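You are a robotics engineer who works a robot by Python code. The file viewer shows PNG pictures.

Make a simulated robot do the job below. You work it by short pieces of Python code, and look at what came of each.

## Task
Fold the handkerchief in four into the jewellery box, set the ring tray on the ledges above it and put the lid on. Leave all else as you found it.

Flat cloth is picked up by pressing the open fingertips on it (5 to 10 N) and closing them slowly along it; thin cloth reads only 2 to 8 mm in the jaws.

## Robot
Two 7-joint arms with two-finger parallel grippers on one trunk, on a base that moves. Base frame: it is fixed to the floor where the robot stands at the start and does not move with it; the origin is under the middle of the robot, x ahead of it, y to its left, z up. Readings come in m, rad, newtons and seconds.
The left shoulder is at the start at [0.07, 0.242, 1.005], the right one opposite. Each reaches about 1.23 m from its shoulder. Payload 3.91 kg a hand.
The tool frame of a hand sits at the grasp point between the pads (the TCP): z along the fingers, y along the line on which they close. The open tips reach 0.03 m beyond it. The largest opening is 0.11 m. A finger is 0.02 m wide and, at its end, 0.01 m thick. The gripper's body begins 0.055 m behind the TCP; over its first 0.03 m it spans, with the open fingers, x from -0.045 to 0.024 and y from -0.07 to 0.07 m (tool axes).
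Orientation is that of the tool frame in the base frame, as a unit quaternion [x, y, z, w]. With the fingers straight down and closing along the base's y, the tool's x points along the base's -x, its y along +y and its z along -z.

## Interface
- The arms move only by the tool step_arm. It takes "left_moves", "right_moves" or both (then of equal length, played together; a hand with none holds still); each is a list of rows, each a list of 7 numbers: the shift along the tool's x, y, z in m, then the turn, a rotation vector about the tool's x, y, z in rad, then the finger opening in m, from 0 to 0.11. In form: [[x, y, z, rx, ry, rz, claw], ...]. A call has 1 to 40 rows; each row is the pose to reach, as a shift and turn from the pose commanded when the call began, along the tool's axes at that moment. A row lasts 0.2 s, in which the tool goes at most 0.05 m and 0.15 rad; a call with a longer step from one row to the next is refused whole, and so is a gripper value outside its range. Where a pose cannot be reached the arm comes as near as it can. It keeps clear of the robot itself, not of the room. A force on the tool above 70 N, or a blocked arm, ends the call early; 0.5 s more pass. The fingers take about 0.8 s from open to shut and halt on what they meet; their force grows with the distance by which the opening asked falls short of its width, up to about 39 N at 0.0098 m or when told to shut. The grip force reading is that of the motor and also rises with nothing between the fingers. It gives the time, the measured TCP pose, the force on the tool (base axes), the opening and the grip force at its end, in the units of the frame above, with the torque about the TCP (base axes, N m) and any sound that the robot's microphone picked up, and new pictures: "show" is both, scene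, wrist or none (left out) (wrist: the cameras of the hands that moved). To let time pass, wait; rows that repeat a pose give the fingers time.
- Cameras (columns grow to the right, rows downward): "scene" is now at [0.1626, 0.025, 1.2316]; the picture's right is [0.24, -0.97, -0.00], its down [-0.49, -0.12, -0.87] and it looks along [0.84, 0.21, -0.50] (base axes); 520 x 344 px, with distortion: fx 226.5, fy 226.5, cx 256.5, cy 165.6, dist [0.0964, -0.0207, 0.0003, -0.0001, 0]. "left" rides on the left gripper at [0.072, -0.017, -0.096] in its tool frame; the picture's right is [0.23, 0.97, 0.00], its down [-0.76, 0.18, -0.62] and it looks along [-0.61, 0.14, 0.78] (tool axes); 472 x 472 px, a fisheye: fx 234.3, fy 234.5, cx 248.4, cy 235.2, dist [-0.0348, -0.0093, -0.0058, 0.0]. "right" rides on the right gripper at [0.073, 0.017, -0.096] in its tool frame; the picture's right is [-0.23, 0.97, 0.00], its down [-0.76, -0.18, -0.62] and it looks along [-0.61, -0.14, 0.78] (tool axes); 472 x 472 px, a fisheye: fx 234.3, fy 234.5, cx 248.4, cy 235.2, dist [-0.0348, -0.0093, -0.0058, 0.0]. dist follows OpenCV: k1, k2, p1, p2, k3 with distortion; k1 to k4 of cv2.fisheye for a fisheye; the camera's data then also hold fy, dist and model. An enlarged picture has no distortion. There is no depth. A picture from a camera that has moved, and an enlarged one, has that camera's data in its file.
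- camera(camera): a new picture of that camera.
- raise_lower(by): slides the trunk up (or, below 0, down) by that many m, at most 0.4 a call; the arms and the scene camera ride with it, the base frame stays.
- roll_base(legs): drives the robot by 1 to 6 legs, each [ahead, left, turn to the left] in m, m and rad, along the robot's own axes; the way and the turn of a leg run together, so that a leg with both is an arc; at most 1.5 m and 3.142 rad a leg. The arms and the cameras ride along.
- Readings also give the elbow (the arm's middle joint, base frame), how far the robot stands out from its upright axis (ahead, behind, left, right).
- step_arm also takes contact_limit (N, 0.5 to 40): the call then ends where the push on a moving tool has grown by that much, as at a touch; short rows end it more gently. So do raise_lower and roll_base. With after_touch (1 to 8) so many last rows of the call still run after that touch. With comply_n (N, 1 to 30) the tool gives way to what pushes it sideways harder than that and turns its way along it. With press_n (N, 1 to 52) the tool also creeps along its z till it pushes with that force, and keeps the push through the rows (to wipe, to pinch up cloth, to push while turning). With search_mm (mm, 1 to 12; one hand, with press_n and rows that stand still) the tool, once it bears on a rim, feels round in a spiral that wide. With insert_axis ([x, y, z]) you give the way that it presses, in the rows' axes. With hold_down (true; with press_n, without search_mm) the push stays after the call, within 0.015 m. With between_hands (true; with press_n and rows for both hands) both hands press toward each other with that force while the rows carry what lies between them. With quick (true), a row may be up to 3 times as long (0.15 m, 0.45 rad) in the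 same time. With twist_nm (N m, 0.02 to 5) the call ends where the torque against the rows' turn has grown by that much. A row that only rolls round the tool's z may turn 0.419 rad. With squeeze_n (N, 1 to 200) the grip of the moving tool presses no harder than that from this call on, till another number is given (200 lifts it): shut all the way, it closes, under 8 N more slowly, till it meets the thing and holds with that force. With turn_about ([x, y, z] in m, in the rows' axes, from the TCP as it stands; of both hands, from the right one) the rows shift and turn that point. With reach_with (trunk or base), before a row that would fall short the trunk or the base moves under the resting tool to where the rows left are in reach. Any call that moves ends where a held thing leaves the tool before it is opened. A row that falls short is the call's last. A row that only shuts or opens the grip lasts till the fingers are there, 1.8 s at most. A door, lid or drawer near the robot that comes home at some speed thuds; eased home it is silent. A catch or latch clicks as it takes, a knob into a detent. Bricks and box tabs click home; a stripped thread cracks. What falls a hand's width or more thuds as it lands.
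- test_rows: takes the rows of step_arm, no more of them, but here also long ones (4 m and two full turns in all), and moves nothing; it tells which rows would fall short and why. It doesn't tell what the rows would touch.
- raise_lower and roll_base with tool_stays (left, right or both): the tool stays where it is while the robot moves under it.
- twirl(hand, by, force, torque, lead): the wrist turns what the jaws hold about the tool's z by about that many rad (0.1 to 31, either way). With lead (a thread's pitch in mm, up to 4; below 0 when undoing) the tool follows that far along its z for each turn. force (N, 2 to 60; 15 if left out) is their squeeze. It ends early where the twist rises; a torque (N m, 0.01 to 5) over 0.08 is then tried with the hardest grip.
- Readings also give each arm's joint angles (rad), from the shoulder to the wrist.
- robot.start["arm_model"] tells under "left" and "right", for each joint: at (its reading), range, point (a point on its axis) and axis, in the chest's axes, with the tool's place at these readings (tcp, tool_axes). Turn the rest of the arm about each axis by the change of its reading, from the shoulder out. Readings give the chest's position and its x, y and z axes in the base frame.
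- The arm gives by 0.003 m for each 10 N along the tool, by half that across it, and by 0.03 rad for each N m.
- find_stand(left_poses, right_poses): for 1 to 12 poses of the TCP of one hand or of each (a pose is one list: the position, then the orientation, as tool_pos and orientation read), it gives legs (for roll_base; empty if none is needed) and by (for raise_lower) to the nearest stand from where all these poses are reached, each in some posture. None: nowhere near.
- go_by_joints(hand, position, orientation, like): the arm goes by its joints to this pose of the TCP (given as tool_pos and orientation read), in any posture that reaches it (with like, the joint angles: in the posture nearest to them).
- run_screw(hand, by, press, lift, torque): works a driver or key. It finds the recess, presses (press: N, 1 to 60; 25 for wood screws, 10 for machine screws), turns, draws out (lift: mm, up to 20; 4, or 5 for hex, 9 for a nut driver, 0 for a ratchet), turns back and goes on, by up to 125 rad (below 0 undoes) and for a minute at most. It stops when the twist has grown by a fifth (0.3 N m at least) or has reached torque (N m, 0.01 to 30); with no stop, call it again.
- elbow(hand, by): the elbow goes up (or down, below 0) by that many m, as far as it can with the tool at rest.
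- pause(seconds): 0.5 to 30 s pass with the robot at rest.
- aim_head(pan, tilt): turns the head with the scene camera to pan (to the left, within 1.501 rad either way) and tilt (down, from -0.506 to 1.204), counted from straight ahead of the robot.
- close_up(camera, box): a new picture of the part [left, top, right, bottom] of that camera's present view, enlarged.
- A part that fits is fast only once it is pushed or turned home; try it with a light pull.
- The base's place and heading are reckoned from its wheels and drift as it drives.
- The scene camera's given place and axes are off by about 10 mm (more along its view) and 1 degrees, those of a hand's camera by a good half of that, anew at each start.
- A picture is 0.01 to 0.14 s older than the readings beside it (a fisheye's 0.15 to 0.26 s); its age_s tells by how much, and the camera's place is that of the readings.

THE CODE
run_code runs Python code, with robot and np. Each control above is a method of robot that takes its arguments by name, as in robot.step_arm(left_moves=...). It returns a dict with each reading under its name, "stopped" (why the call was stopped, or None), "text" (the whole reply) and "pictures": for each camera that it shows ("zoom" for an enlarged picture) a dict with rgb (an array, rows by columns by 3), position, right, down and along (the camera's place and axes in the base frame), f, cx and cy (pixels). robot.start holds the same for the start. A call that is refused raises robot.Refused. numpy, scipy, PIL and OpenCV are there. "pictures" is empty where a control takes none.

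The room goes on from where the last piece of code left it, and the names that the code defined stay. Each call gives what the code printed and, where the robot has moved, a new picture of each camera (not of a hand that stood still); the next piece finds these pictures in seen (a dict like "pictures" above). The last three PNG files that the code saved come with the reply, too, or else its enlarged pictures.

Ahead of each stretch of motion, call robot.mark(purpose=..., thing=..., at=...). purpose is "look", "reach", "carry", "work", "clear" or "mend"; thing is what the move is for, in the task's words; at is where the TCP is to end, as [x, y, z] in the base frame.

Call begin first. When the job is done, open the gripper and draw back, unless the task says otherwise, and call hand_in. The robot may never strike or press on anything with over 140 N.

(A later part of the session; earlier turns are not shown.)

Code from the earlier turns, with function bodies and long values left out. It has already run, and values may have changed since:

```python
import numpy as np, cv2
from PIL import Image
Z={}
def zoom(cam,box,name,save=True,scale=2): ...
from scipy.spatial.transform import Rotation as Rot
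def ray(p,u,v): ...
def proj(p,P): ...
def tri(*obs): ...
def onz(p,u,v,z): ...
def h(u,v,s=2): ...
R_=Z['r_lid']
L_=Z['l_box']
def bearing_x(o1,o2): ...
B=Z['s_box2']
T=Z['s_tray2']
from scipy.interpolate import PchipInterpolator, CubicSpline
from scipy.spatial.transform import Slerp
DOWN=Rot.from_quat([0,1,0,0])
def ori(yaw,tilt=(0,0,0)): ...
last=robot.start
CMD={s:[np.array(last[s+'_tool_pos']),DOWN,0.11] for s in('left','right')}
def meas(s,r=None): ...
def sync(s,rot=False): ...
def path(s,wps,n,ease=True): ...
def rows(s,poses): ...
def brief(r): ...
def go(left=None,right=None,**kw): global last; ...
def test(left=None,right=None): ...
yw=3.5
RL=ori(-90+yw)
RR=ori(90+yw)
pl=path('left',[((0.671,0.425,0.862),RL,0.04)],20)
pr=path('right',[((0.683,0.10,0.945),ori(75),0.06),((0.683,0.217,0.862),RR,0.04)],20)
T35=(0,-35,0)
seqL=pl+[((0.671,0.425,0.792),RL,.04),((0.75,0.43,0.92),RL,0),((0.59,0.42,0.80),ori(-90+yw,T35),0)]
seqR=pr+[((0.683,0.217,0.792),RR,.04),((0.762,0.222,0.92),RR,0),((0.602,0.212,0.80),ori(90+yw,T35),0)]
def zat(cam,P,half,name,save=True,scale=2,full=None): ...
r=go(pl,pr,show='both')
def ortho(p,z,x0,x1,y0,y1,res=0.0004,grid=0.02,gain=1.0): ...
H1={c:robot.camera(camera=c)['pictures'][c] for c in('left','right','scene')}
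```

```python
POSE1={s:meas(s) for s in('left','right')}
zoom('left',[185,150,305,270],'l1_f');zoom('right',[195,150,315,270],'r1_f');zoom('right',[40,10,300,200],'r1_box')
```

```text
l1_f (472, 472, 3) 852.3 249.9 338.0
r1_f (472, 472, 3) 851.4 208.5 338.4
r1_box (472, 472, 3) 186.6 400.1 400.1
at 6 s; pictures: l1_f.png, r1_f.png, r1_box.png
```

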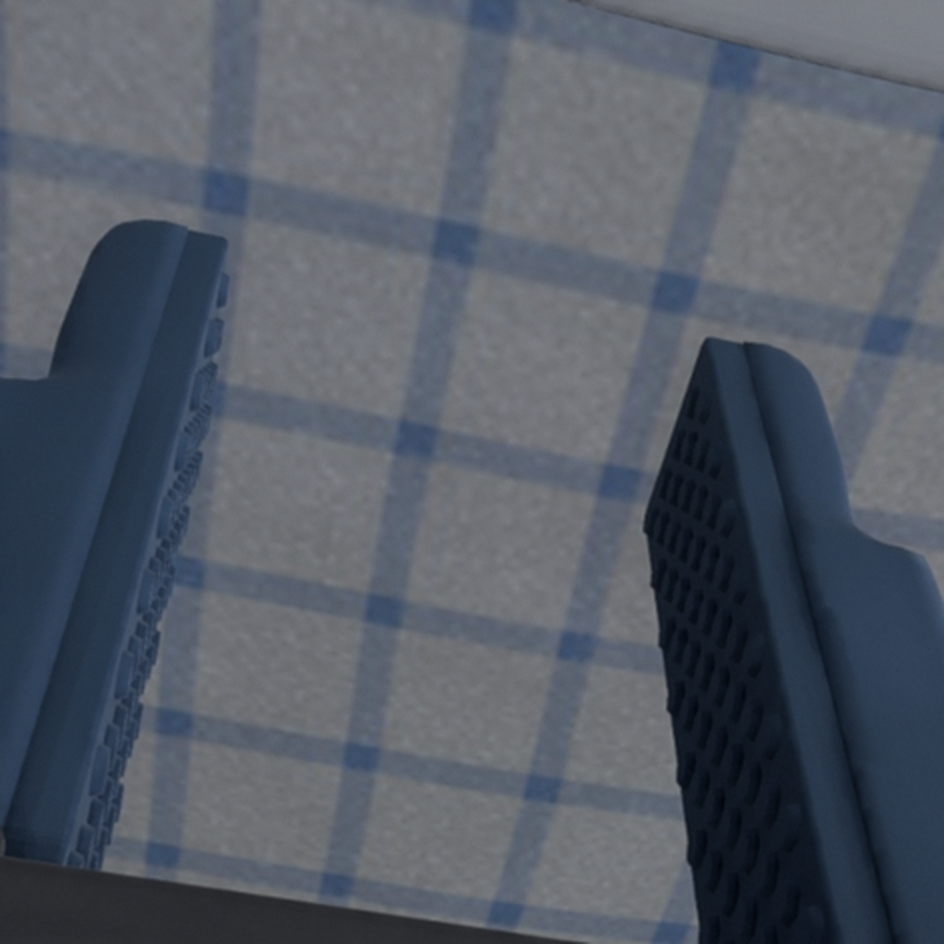

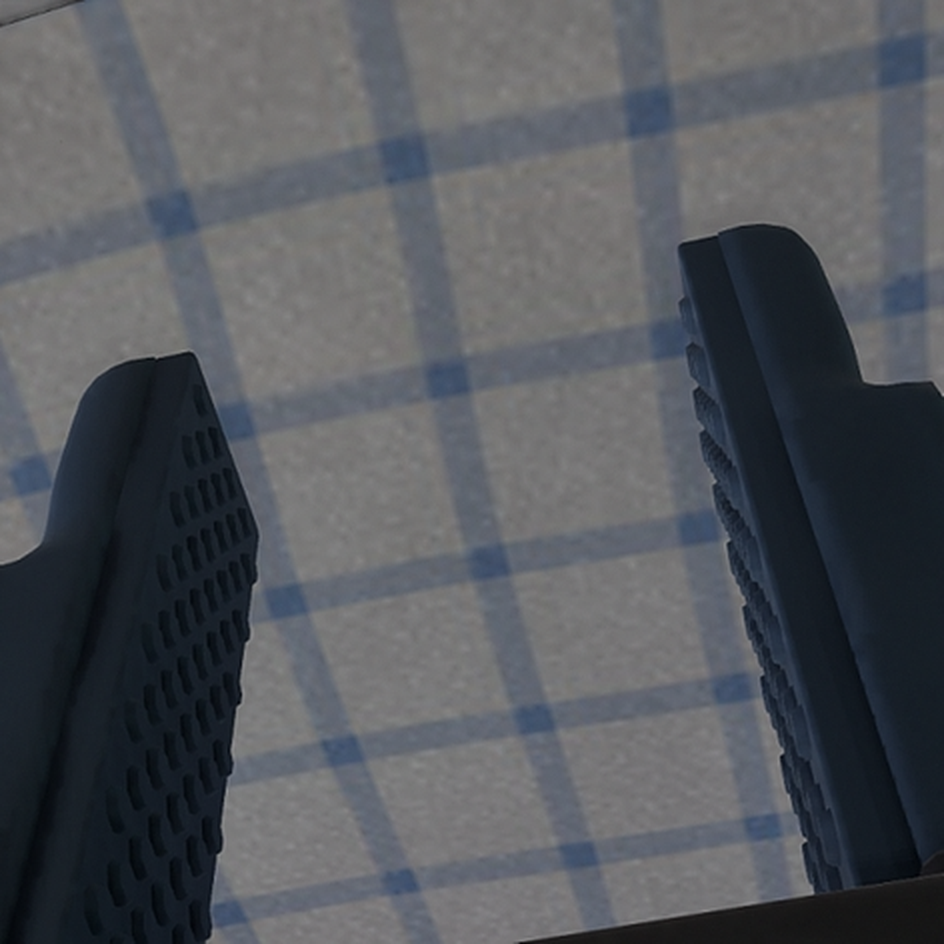

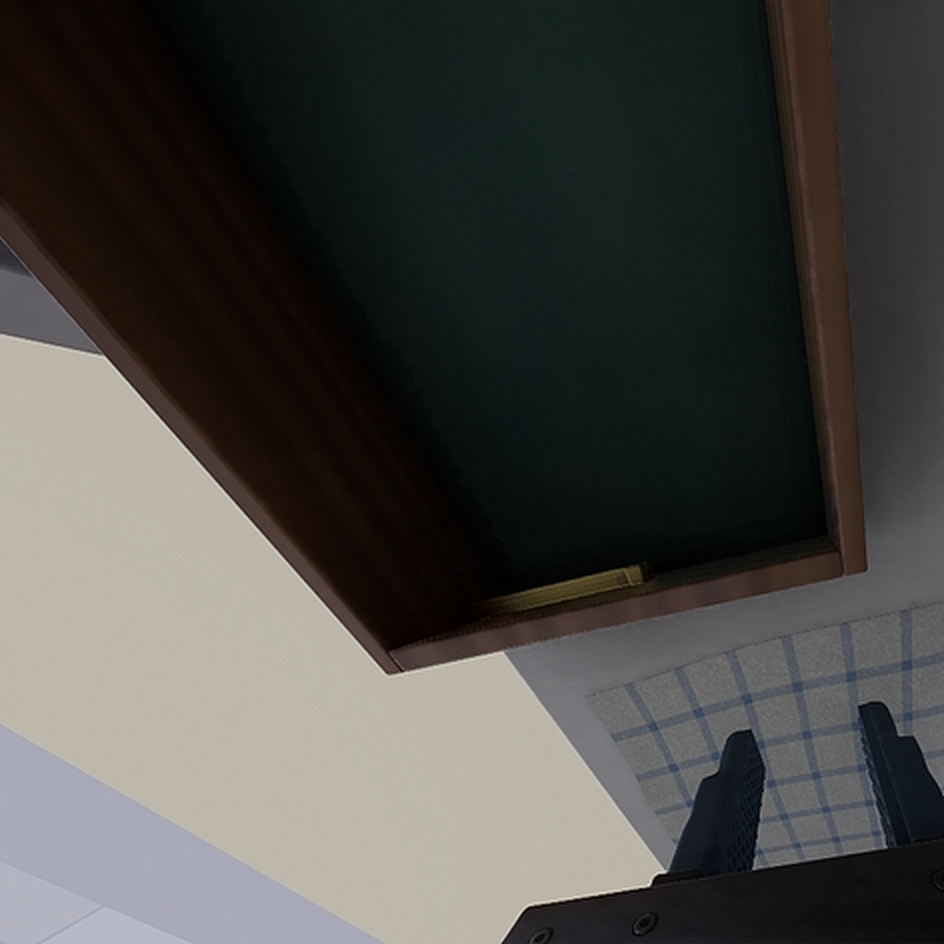

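```python
from scipy.optimize import least_squares
from scipy import ndimage as ndi
OBS=[] # cam, pic, uv, name, sigma(rad)
def add(cam,p,uv,name,sig=0.0015): OBS.append((cam,p,np.array(uv,float),name,sig))
def grid_obs(cam,p,c00,c80,c08,idx,z=0.763):
    # i: stripe from near edge, j: stripe from left edge
    im=ortho(p,z,0.52,0.84,0.15,0.49,grid=0).astype(float)
    b=ndi.gaussian_filter((im[...,2]-im[...,0])/(im.sum(2)+20),3.5);n=0
    for i,j in idx:
        xy=np.array(c00)+i*np.array(c80)+j*np.array(c08)
        a,c=int((0.84-xy[0])/.0004),int((0.49-xy[1])/.0004);w=b[a-18:a+19,c-18:c+19]
        k=np.unravel_index(w.argmax(),w.shape)
        if min(k)<2 or max(k)>34: continue
        P=np.array([0.84-(a-18+k[0])*.0004,0.49-(c-18+k[1])*.0004,z])
        add(cam,p,proj(p,P)[0],'g%d%d'%(i,j),0.003);n+=1
    print(cam,n,len(idx))
grid_obs('scene',Z['s_cloth'],(0.554,0.438),(0.0308,0.002),(0.0014,-0.031),[(i,j) for i in range(1,8) for j in range(1,8)])
grid_obs('left',Z['l1'],(0.550,0.430),(0.0283,0.0023),(0.0024,-0.0284),[(1,1),(1,2),(1,3),(1,4),(2,1),(4,1),(4,2),(4,3),(4,4),(5,1),(6,1),(7,1),(7,2)])
grid_obs('right',Z['r1'],(0.551,0.413),(0.0288,0.0021),(0.0023,-0.0285),[(1,7),(1,6),(1,5),(1,4),(2,7),(3,7),(4,7),(4,6),(4,5),(4,4),(4,3),(5,7),(6,7),(7,7),(7,6)])
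for (i,j),uv in {(7,1):(800,862),(7,2):(678,843),(7,3):(552,828),(7,4):(426,810),(7,5):(296,783),(7,6):(164,747),(7,7):(27,711),(4,2):(809,247),(4,3):(648,212),(4,4):(486,183),(4,5):(318,146),(4,6):(147,95),(5,1):(895,508),(5,6):(147,346),(6,1):(840,696)}.items(): add('left',Z['c3'],h(*uv),'g%d%d'%(i,j),0.002)
for n,uv in dict(bNLt=(192,359),bNRt=(796,459),bFRt=(811,142),bFLt=(315,72),bNLb=(191,567),bNRb=(757,670)).items(): add('scene',B,h(*uv),n)
for n,uv in dict(bNRb=(618,513),bNRt=(826,487),bFRt=(597,853),bFRb=(490,808),knob=(199,787),post=(453,660),tNL=(563,461),tNR=(403,514),tFR=(345,793),tFL=(456,766),lNR=(43,696),lNL=(329,589),lFL=(304,849),lFR=(92,903)).items(): add('right',R_,h(*uv),n,0.002)
for n,uv in dict(bFRt=(202,625),bFLt=(693,740),bNLb=(695,125),bFLb=(782,730)).items(): add('left',L_,h(*uv),n,0.002)
for n,uv in dict(bNLt=(867,571),bFLt=(388,674)).items(): add('right',Z['r1_box'],h(*uv),n,0.003)
for n,uv in dict(tFL=(275,127),tFR=(540,166),tNR=(623,576),tNL=(301,522),post=(441,283),lFL=(585,97),lNL=(725,533)).items(): add('scene',T,h(*uv),n)
for n,uv in dict(knob=(286,141),lNR=(431,251),lFR=(343,115)).items(): add('scene',Z['s_lid'],uv,n,0.002)
FT=[('left',Z['l1_f'],POSE1['left'],h(227,238),(1,-1),0.04),('left',Z['l1_f'],POSE1['left'],h(707,338),(1,1),0.04),('left',Z['l1_f'],POSE1['left'],h(644,528),(-1,1),0.04),
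    ('right',Z['r1_f'],POSE1['right'],h(193,352),(1,-1),0.04),('right',Z['r1_f'],POSE1['right'],h(679,244),(1,1),0.04),('right',Z['r1_f'],POSE1['right'],h(258,535),(-1,-1),0.04)]
CAMS=['scene','left','right'];ERR={c:np.zeros(6) for c in CAMS};PTS={}
def corr(cam,p,e=None):
    e=ERR[cam] if e is None else e
    R=np.array([p['right'],p['down'],p['along']]).T;R2=R@Rot.from_rotvec(e[3:]).as_matrix()
    q=dict(p);q['position']=p['position']+R@e[:3];q['right'],q['down'],q['along']=R2.T;return q
def BA(extra=None,verbose=True):
    names=[n for n in sorted({o[3] for o in OBS}) if sum(o[3]==n for o in OBS)>1]
    obs=[o for o in OBS if o[3] in names];ni={n:i for i,n in enumerate(names)}
    pre=[]
    for cam,p,uv,n,s in obs:
        R=np.array([p['right'],p['down'],p['along']]).T;o,d=ray(p,*uv);pre.append((CAMS.index(cam),R,o,R.T@d,ni[n],s))
    X0=np.array([tri(*[(o[1],*o[2]) for o in obs if o[3]==n])[0] for n in names])
    ci=np.array([a[0] for a in pre]);Rm=np.array([a[1] for a in pre]);om=np.array([a[2] for a in pre]);dm=np.array([a[3] for a in pre]);pi=np.array([a[4] for a in pre]);sg=np.array([a[5] for a in pre])
    gi=[ni[n] for n in names if n[0]=='g']
    def f(x):
        E=x[:18].reshape(3,6);fa,fd,fz,zc=x[18:22];X=x[22:].reshape(-1,3)
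        c=np.einsum('nji,nj->ni',Rm,X[pi]-om)-E[ci,:3];c=Rot.from_rotvec(E[ci,3:]).inv().apply(c);c/=np.linalg.norm(c,axis=1)[:,None]
        res=[((c-dm)/sg[:,None]).ravel()]
        for cam,p,(tp,tR),uv,(sx,sy),op in FT:
            P=tp+tR.apply([sx*fa,sy*(op/2+fd),fz]);q=corr(cam,p,E[CAMS.index(cam)]);o,d=ray(q,*uv);v=P-o;res.append((v/np.linalg.norm(v)-d)/0.002)
        res+= [E[0,:3]/[.007,.007,.012],E[0,3:]/.012,E[1:,:3].ravel()/.004,E[1:,3:].ravel()/.008,[(fa-.0095)/.001,fd/.0007,(fz-.03)/.001],(X[gi,2]-zc)/.0012]
        if extra: res.append(extra({n:X[i] for n,i in ni.items()},zc))
        return np.concatenate(res)
    s=least_squares(f,np.r_[np.zeros(18),.0095,0,.03,.755,X0.ravel()],loss='soft_l1',x_scale=0.003)
    for i,c in enumerate(CAMS): ERR[c]=s.x[6*i:6*i+6]
    PTS.update({n:s.x[22:].reshape(-1,3)[i] for n,i in ni.items()})
    if verbose:
        print(ERR,s.x[18:22],'cost',s.cost,len(s.fun))
        rr=np.linalg.norm(s.fun[:3*len(obs)].reshape(-1,3),axis=1)
        print([(o[0],o[3],round(a,1)) for o,a in zip(obs,rr) if a>2])
        for n in names:
            if n[0]!='g' or n[1]=='4': print(n,PTS[n])
    return s
def ex(P,zc):
    zt_=np.mean([P[n][2] for n in('bNLt','bNRt','bFLt','bFRt')])
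    return np.array([(P[n][2]-zt_)/.0005 for n in('bNLt','bNRt','bFLt','bFRt')]+[(P[n][2]-zc+.002)/.0015 for n in('bNLb','bNRb')])
s=BA(ex)
```

```text
scene 49 49
left 13 13
right 15 15
{'scene': array([-0.0052,  0.0042,  0.0162, -0.0008,  0.0044, -0.021 ]), 'left': array([ 0.0034,  0.004 , -0.0051, -0.0092,  0.0045,  0.0091]), 'right': array([-0.0035,  0.0044, -0.0014,  0.0026, -0.0019,  0.0039])} [0.0099 0.0008 0.0304 0.7588] cost 13.879345258541283 392
[('scene', 'knob', np.float64(2.1))]
bFLt [0.817  0.1666 0.8341]
bFRt [0.8191 0.0029 0.8338]
bNLb [0.6541 0.1641 0.7574]
bNLt [0.6542 0.1647 0.8339]
bNRb [0.6571 0.0005 0.7573]
bNRt [ 0.6573 -0.0003  0.8336]
g41 [0.6731 0.4055 0.7589]
g42 [0.6755 0.3754 0.759 ]
g43 [0.6783 0.3451 0.7586]
g44 [0.6818 0.3152 0.7587]
g45 [0.6844 0.2849 0.7588]
g46 [0.6856 0.2547 0.7587]
g47 [0.6857 0.2241 0.7587]
knob [ 0.7397 -0.22    0.7919]
lFL [ 0.8171 -0.1317  0.7688]
lFR [ 0.8293 -0.2951  0.7685]
lNL [ 0.654  -0.1462  0.7676]
lNR [ 0.6683 -0.3088  0.7701]
post [ 0.7013 -0.0825  0.7868]
tFL [ 0.7734 -0.0455  0.7723]
tFR [ 0.7751 -0.1148  0.7735]
tNL [ 0.6279 -0.0503  0.7713]
tNR [ 0.6301 -0.1197  0.7725]
at 6 s; pictures: none, as the robot has not moved
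```

```python
PL=np.array([0.6695,0.420,0.789]);PR=np.array([0.683,0.214,0.789])
robot.mark(purpose='reach',thing='handkerchief',at=PL.tolist())
up=np.array([0,0,1.])
r=go(path('left',[(PL+up*0.005,RL,0.04)],6),path('right',[(PR+up*0.005,RR,0.04)],6))
def still(s,ops): return [(CMD[s][0].copy(),CMD[s][1],o) for o in ops]
ops=[0.04]*6+[0.036,0.032,0.028,0.024,0.02,0.016,0.012,0.008,0.004,0,0]
robot.mark(purpose='work',thing='handkerchief',at=PL.tolist())
r=go(still('left',ops),still('right',ops),press_n=7,show='both')
print(r['text'][-600:])
```

```text
t 7.2 stopped None
left [0.6701 0.4216 0.7961] err [0.0006 0.0016 0.0021] rot [-0.0029  0.0027 -0.0017] F [-0.9, -1.1, 0.7] open 0.04 gf 0.1 q [1.408, 1.237, -1.393, 2.021, 1.525, -1.613, -0.735]
right [0.6854 0.213  0.7961] err [ 0.0024 -0.001   0.0021] rot [-0.0042 -0.0015  0.0011] F [0.0, 0.4, 0.2] open 0.0399 gf 0.1 q [1.51, 0.15, -1.517, 1.665, 1.506, -1.62, -0.12]
t 39.6 stopped None
left [0.6717 0.4219 0.7908] err [0. 0. 0.] rot [ 0.0029 -0.0027 -0.0017] F [0.6, 0.9, 8.1] open 0.0019 gf 39.1 q [1.388, 1.234, -1.379, 2.018, 1.513, -1.609, -0.735]
right [0.6833 0.2118 0.7917] err [0. 0. 0.] rot [-0.0057  0.0027 -0.0017] F [0.0, 0.4, 7.8] open 0.0021 gf 39.3 q [1.496, 0.148, -1.511, 1.662, 1.494, -1.627, -0.12]
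ight_moment: [-0.03, -0.02, 0.01]
right_opening: 0.0021
right_gripper_force: 39.3
right_joint angles: [1.496, 0.148, -1.511, 1.662, 1.494, -1.627, -0.12]
right_elbow: [0.6106, -0.2862, 0.9634]
left joints allow a turn about the tool's z of: [2.269, -3.665]
right joints allow a turn about the tool's z of: [3.142, -2.793]
trunk travel left (down, up): [-0.45, 0.49]
robot x, y, heading: [0.0031, 0.0006, 0.003]
stands out: [0.742, 0.27, 0.832, 0.347]
chest position: [0.0082, 0.0051, 1.0002]
chest axes: [[1.0, 0.0, -0.0083], [0.0, 1.0, -0.0039], [0.0083, 0.0039, 1.0]]
head pan, tilt: [0.248, 0.515]
at 40 s; pictures: scene, right, left
```

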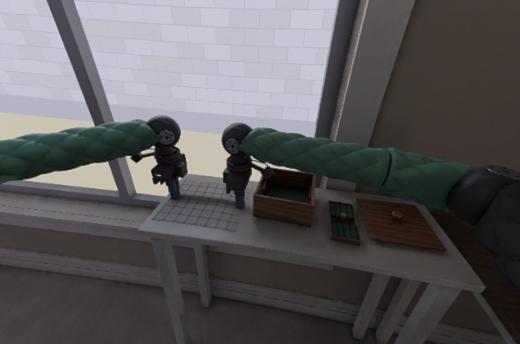

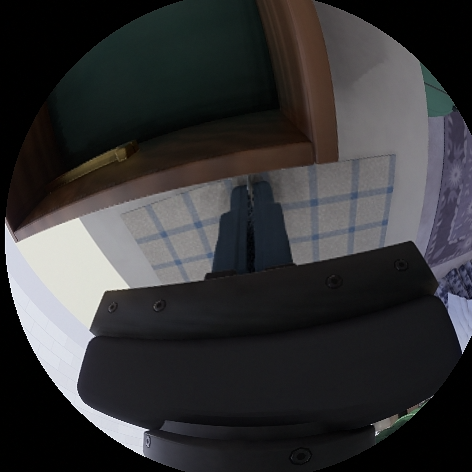

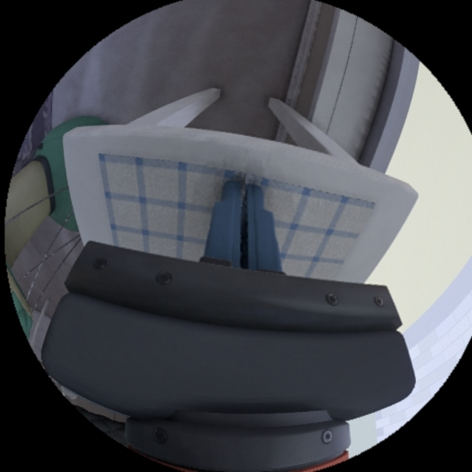

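```python
zoom('left',[170,130,330,290],'a');zoom('right',[170,130,330,290],'b');zoom('scene',[140,165,265,245],'c')
```

```text
a (472, 472, 3) 606.5 230.6 315.1
b (472, 472, 3) 606.5 230.6 315.1
c (347, 520, 3) 962.2 483.7 7.9
at 40 s; pictures: a.png, b.png, c.png
```

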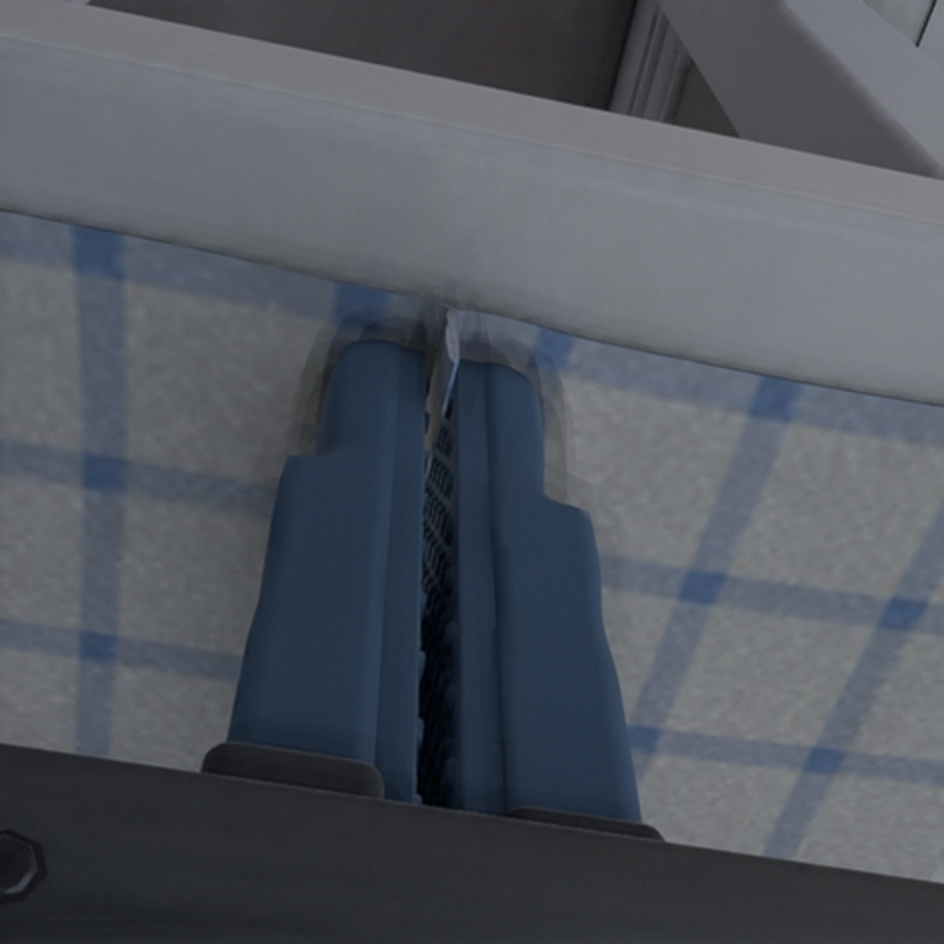

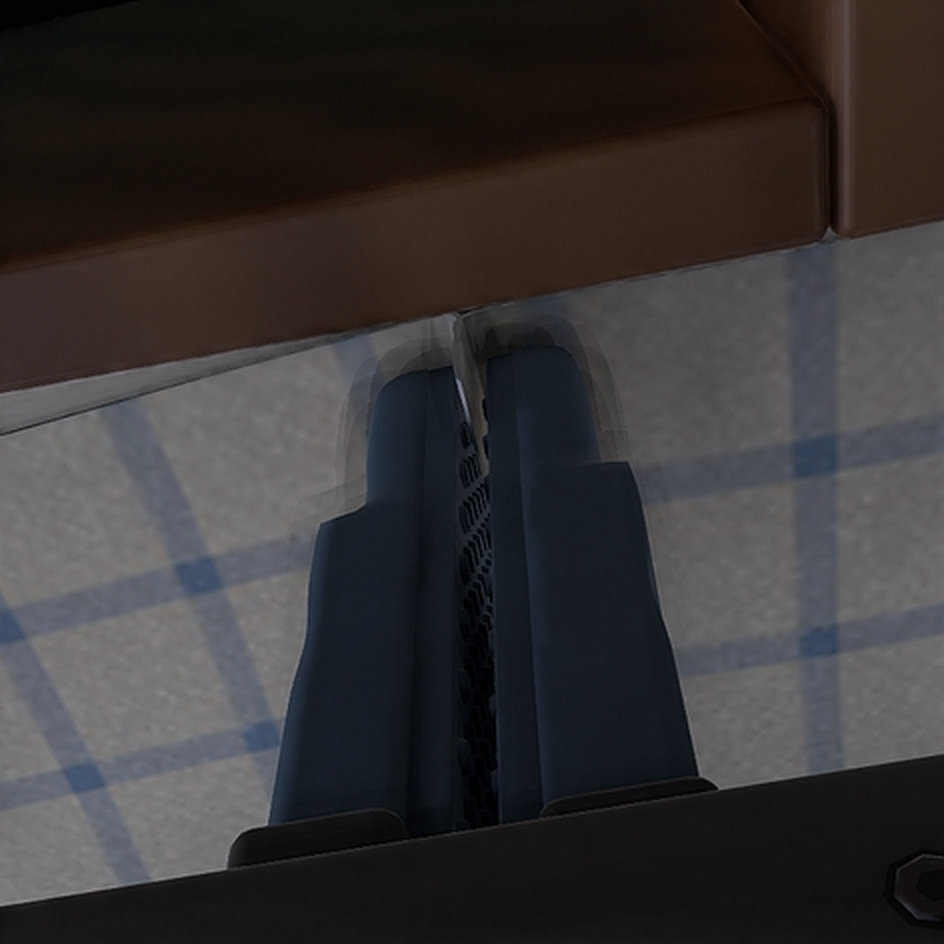

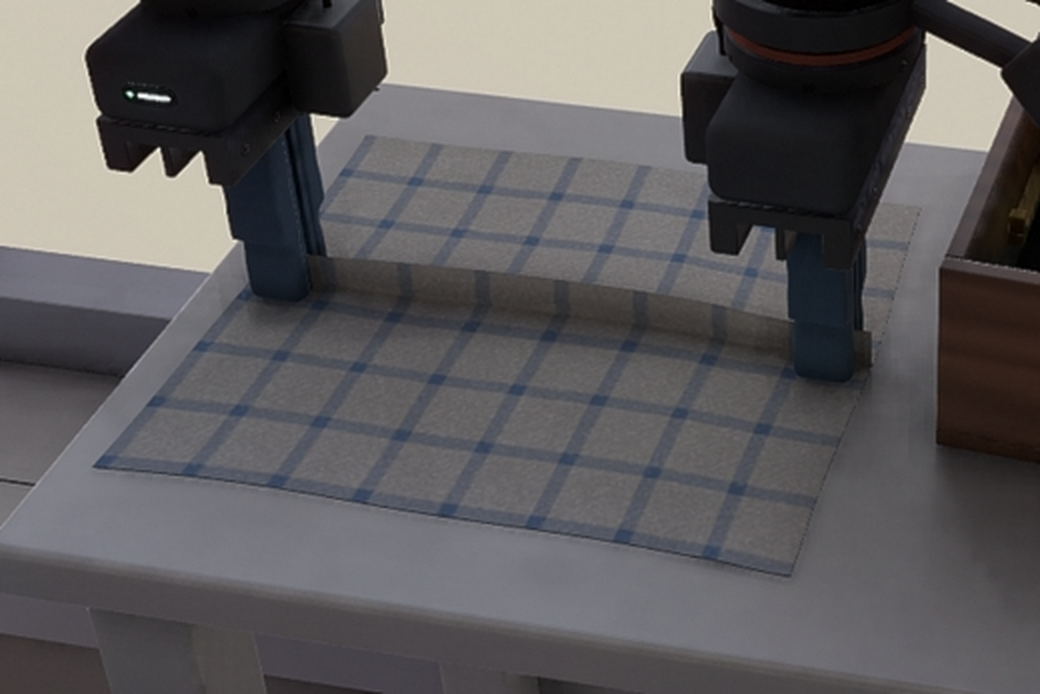

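```python
ex_=np.array([np.cos(np.radians(yw)),np.sin(np.radians(yw)),0]);ey_=np.array([-ex_[1],ex_[0],0])
GL=CMD['left'][0].copy();GR=CMD['right'][0].copy();GL[2]=GR[2]=0.791
robot.mark(purpose='work',thing='handkerchief',at=(GL+ex_*0.07+up*0.125).tolist())
w=[(0.0,0.03),(0.025,0.09),(0.07,0.125)]
r=go(path('left',[(GL+ex_*a+up*b,RL,0) for a,b in w],14),path('right',[(GR+ex_*a+up*b,RR,0) for a,b in w],14),show='both')
zoom('scene',[140,130,275,240],'c')
```

```text
t 42.9 stopped None
left [0.7395 0.4266 0.9131] err [-0.0021  0.0004 -0.0029] rot [-0.0015  0.0014 -0.0002] F [0.3, 0.1, 0.2] open 0.0019 gf 38.6 q [1.538, 1.121, -1.318, 1.833, 1.607, -1.785, -0.798]
right [0.7537 0.2168 0.911 ] err [ 0.0005  0.0007 -0.005 ] rot [-0.0058  0.0055 -0.0017] F [0.1, -0.3, 0.6] open 0.0021 gf 38.9 q [1.613, 0.105, -1.419, 1.473, 1.588, -1.73, -0.255]
c (347, 520, 3) 719.7 411.3 112.6
at 43 s; pictures: scene, right, left, c.png
```

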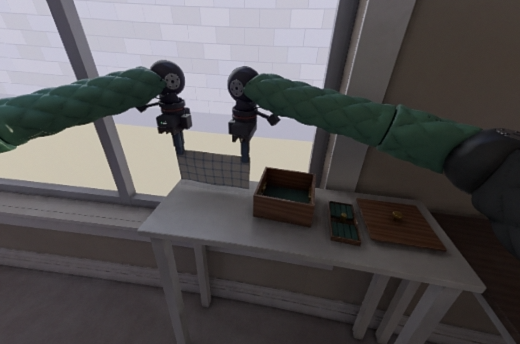

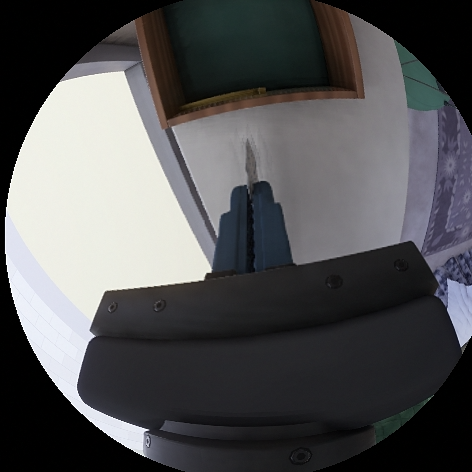

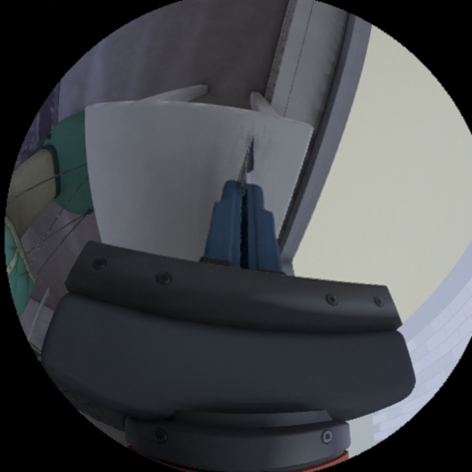

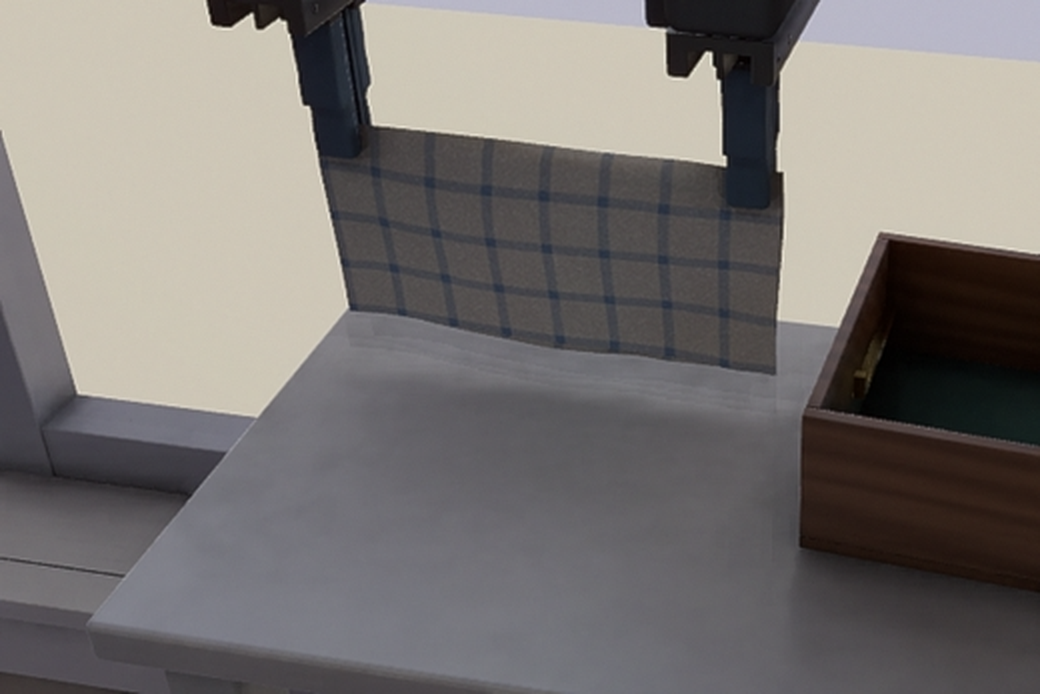

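```python
def tiltR(R,ang,axis): return Rot.from_rotvec(np.radians(ang)*np.array(axis))*R
def tipw(G,R,a,b,ang,o):
    R2=tiltR(R,-ang,ey_);tip=G+ex_*a;tip[2]=0.757+b
    return (tip-R2.apply([0,0,0.03]),R2,o)
w=[(0.052,0.104,5),(0.018,0.08,14),(-0.03,0.046,26),(-0.075,0.016,35)]
GL2=GL-ey_*0.004;GR2=GR-ey_*0.004
wl=[tipw(GL2,RL,*k,0) for k in w];wr=[tipw(GR2,RR,*k,0) for k in w]
print(wl[-1][0],wr[-1][0],wl[-1][1].apply([0,0,1]))
robot.mark(purpose='work',thing='handkerchief',at=wl[-1][0].tolist())
r=go(path('left',wl,18),path('right',wr,18),show='both')
zoom('scene',[130,160,265,255],'c')
```

```text
[0.5799 0.4123 0.7976] [0.5915 0.2022 0.7976] [ 0.5725  0.035  -0.8192]
t 47.2 stopped None
left [0.5773 0.4114 0.7947] err [-0.0026 -0.0009 -0.0029] rot [-0.0004  0.0027  0.0011] F [0.2, -0.4, -0.6] open 0.0019 gf 38.6 q [1.267, 1.51, -1.388, 2.447, 0.913, -1.204, -0.449]
right [0.594  0.2027 0.7954] err [ 0.0025  0.0005 -0.0022] rot [-0.0027  0.0031 -0.0011] F [0.0, -0.2, 0.1] open 0.0021 gf 39.3 q [1.587, 0.152, -1.688, 2.063, 0.941, -1.642, 0.293]
c (347, 520, 3) 838.3 472.1 20.5
at 47 s; pictures: scene, right, left, c.png
```

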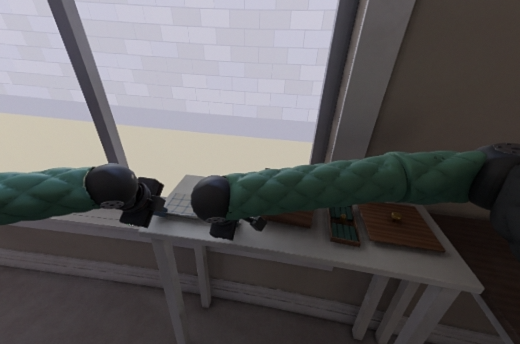

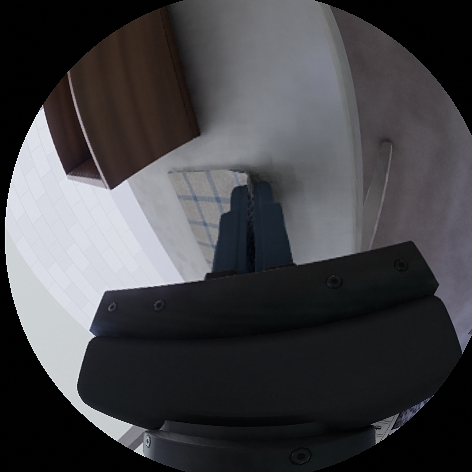

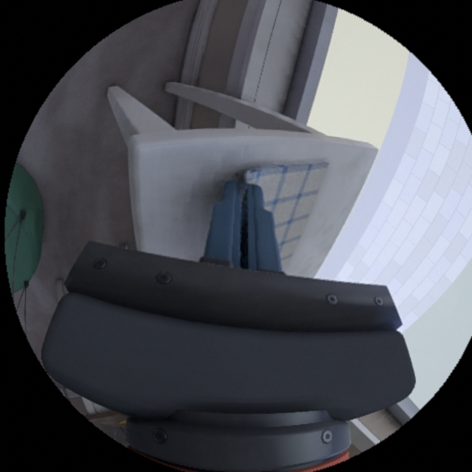

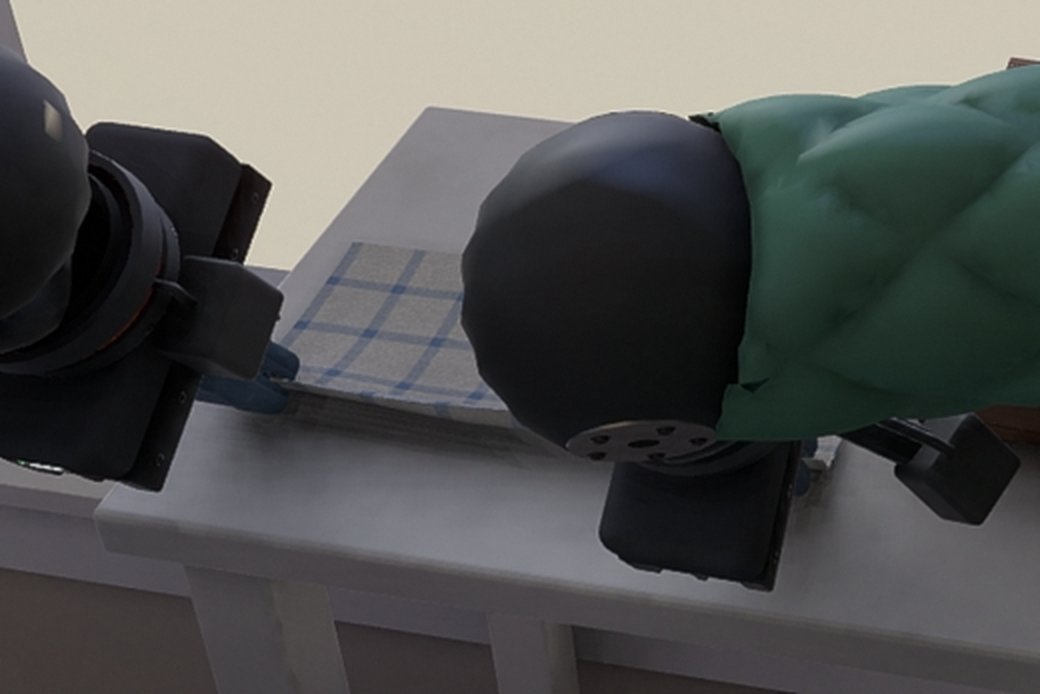

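```python
sync('left');sync('right')
l0,lR,_=CMD['left'];r0,rR,_=CMD['right']
robot.mark(purpose='clear',thing='handkerchief',at=(l0-ex_*0.022+up*0.03).tolist())
def rel(p,R): return [(p+up*0.001,R,0.010),(p+up*0.002,R,0.014),(p+up*0.003-ex_*0.002,R,0.016),(p+up*0.007-ex_*0.008,R,0.018),(p+up*0.015-ex_*0.017,R,0.02),(p+up*0.03-ex_*0.022,R,0.022)]
a=rel(l0,lR);b=rel(r0,rR)
sv={k:list(v) for k,v in CMD.items()}
CMD['left']=list(a[-1]);CMD['right']=list(b[-1])
RL2=ori(yw);RT=ori(2)
a2=path('left',[(a[-1][0]+[0.01,-0.005,0.04],tiltR(ori(-75),-25,ey_),0.028),((0.645,0.312,0.865),RL2,0.036)],20)
b2=path('right',[(b[-1][0]+[0.01,-0.04,0.075],tiltR(ori(80),-25,ey_),0.028),((0.64,0.0,0.925),tiltR(ori(40),-8,ey_),0.034),((0.69,-0.17,0.92),RT,0.034)],20)
CMD.update(sv)
test(a+a2,b+b2)
r=go(a+a2,b+b2,show='both')
zoom('scene',[130,160,265,255],'c')
```

```text
every row is in reach
t 53.1 stopped None
left [0.6447 0.3124 0.8635] err [-0.0003  0.0004 -0.0015] rot [ 0.0021 -0.0019 -0.0011] F [0.0, -1.0, -0.6] open 0.0353 gf 0.1 q [1.433, 1.101, -1.286, 2.122, 1.593, -1.737, 1.073]
right [ 0.6906 -0.1696  0.9197] err [ 0.0006  0.0004 -0.0003] rot [0.002  0.002  0.0031] F [0.0, -0.2, -0.5] open 0.0341 gf 0.1 q [1.545, 0.81, -1.311, 2.0, 1.649, -1.792, 1.159]
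c (347, 520, 3) 838.3 472.1 20.5
at 53 s; pictures: scene, right, left, c.png
```

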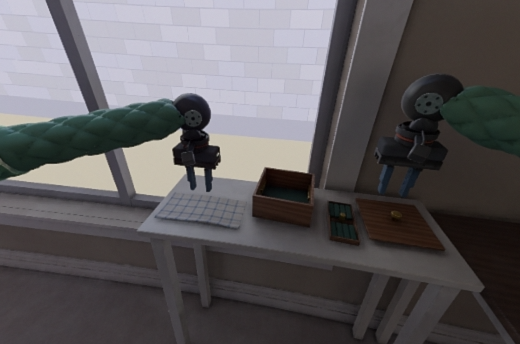

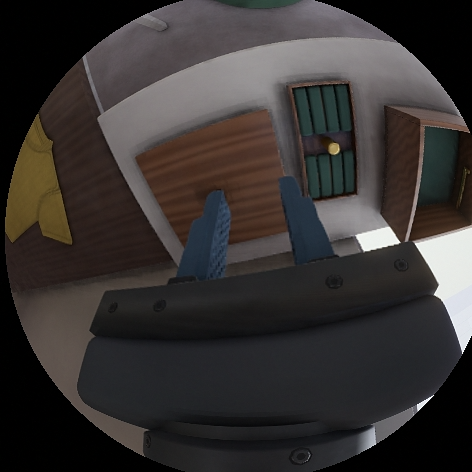

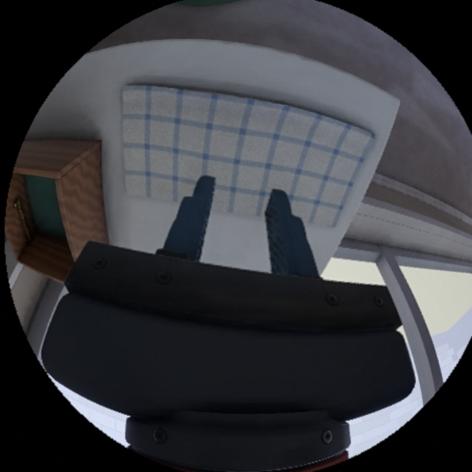

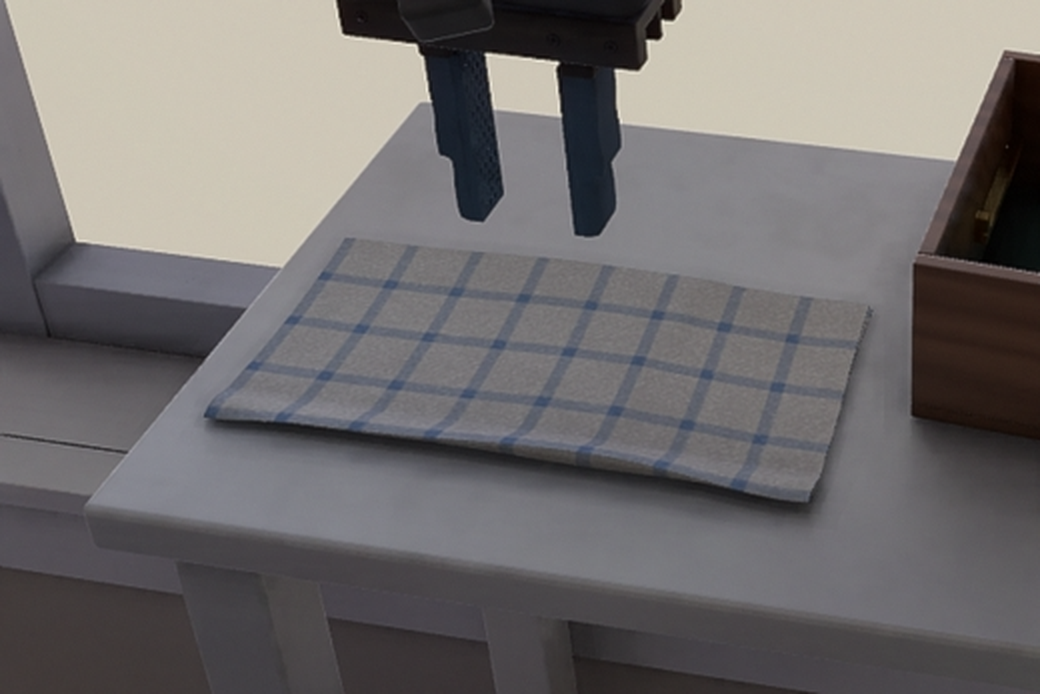

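```python
sync('left');sync('right')
H2={c:robot.camera(camera=c)['pictures'][c] for c in('left','right','scene')}
zoom('left',[110,70,390,250],'l2',False)
Image.fromarray(np.vstack([ortho(corr('left',Z['l2']),0.761,0.54,0.74,0.15,0.49,gain=1.3),ortho(corr('scene',Z['c']),0.761,0.54,0.74,0.15,0.49,gain=1.3)])).save('o.png')
zoom('right',[375,95,472,250],'r2_box')
zoom('right',[270,75,380,210],'r2_tray')
```

```text
l2 (472, 472, 3) 251.2 231.6 366.6
r2_box (472, 472, 3) 209.9 21.7 449.9
r2_tray (472, 472, 3) 519.9 -5.6 528.2
at 53 s; pictures: o.png, r2_box.png, r2_tray.png
```

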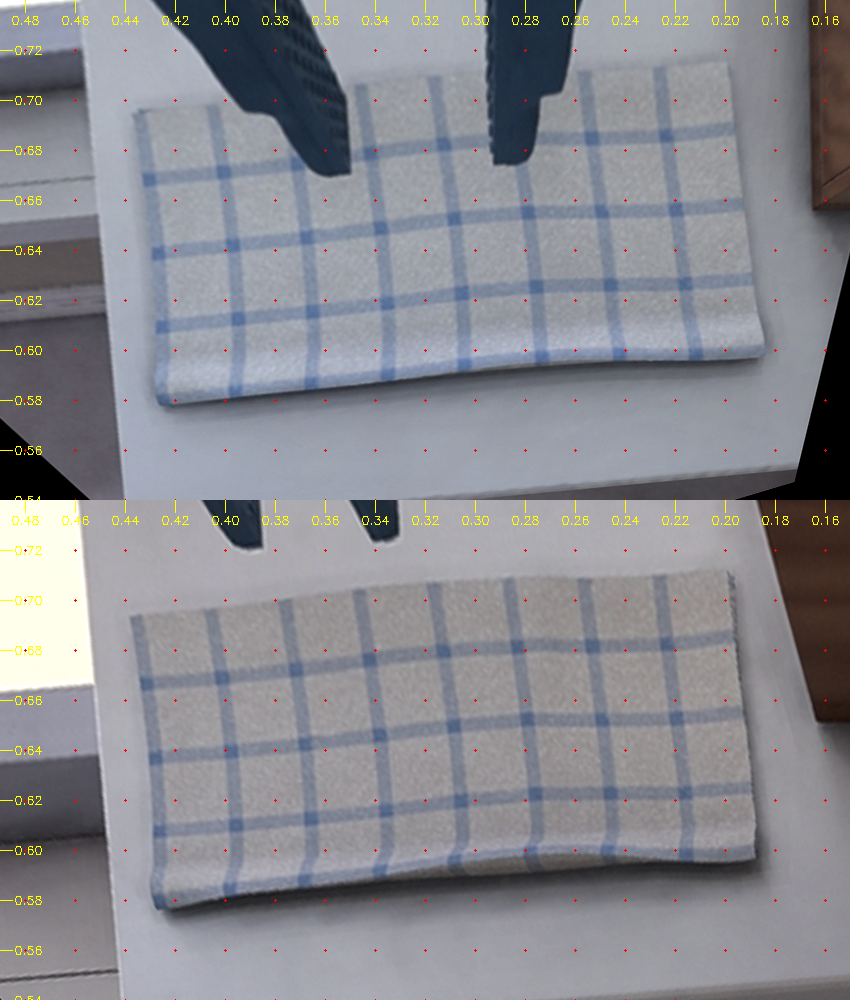

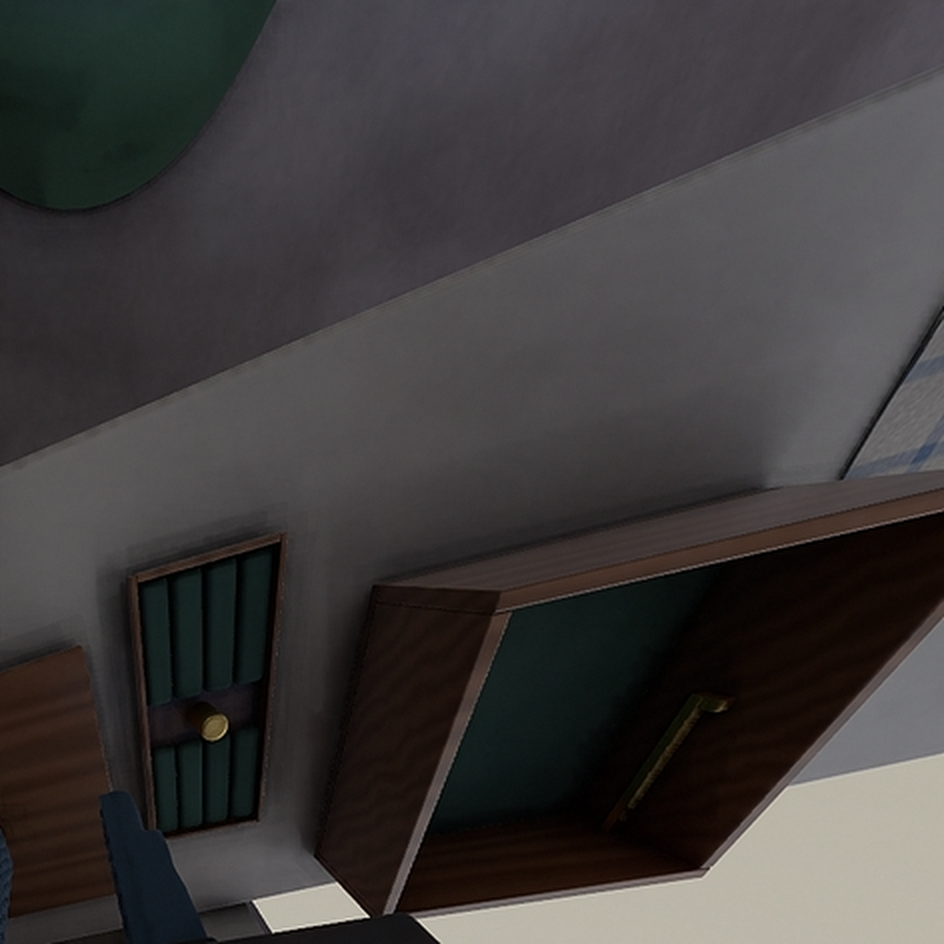

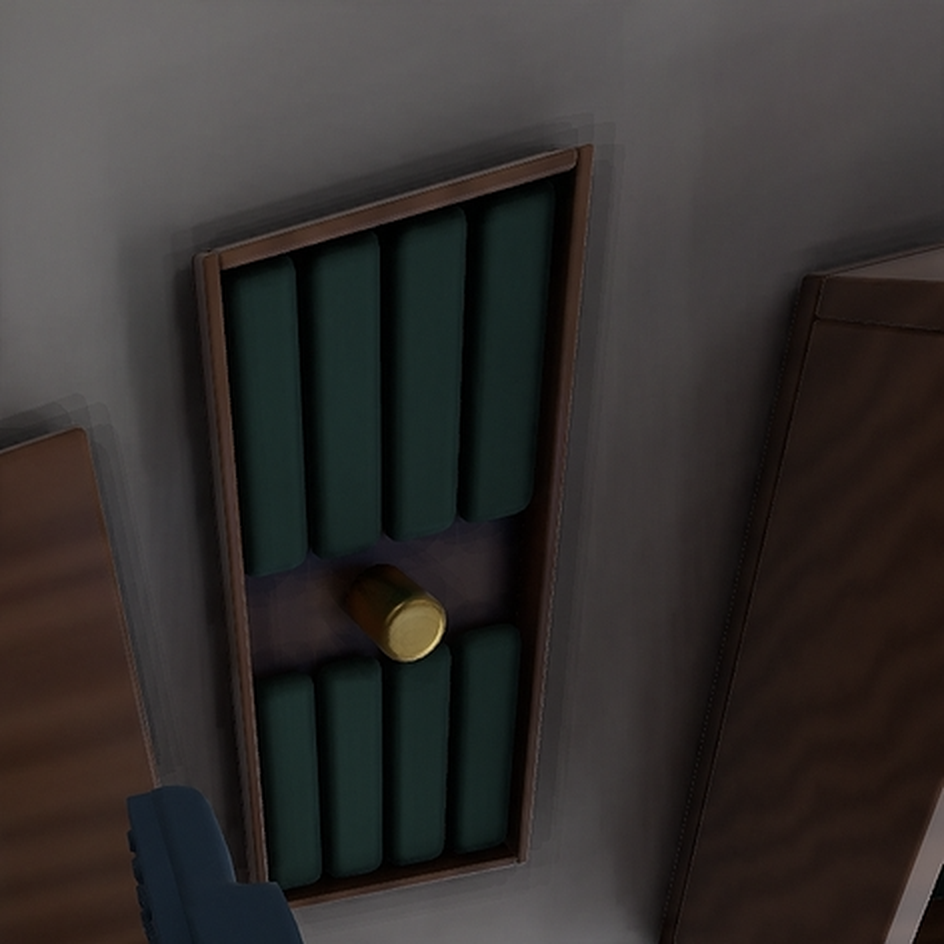

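```python
def zsave(cam,box,name,gain=2.0,gamma=0.7):
    p=zoom(cam,box,name,False);im=(np.clip(p['rgb']/255.*gain,0,1)**gamma*255).astype(np.uint8)
    im=Image.fromarray(im);im.resize((im.width*2,im.height*2),Image.LANCZOS).save(name+'.png');return p
zsave('right',[435,155,472,215],'r2_ledge')
zsave('left',[5,170,60,260],'l2_ledge')
zsave('scene',[252,166,318,208],'s2_ledge')
```

```text
r2_ledge (472, 472, 3) 683.6 -736.8 492.2
l2_ledge (472, 472, 3) 110.0 235.8 235.8
s2_ledge (347, 520, 3) 1793.9 35.9 4.3
at 53 s; pictures: r2_ledge.png, l2_ledge.png, s2_ledge.png
```

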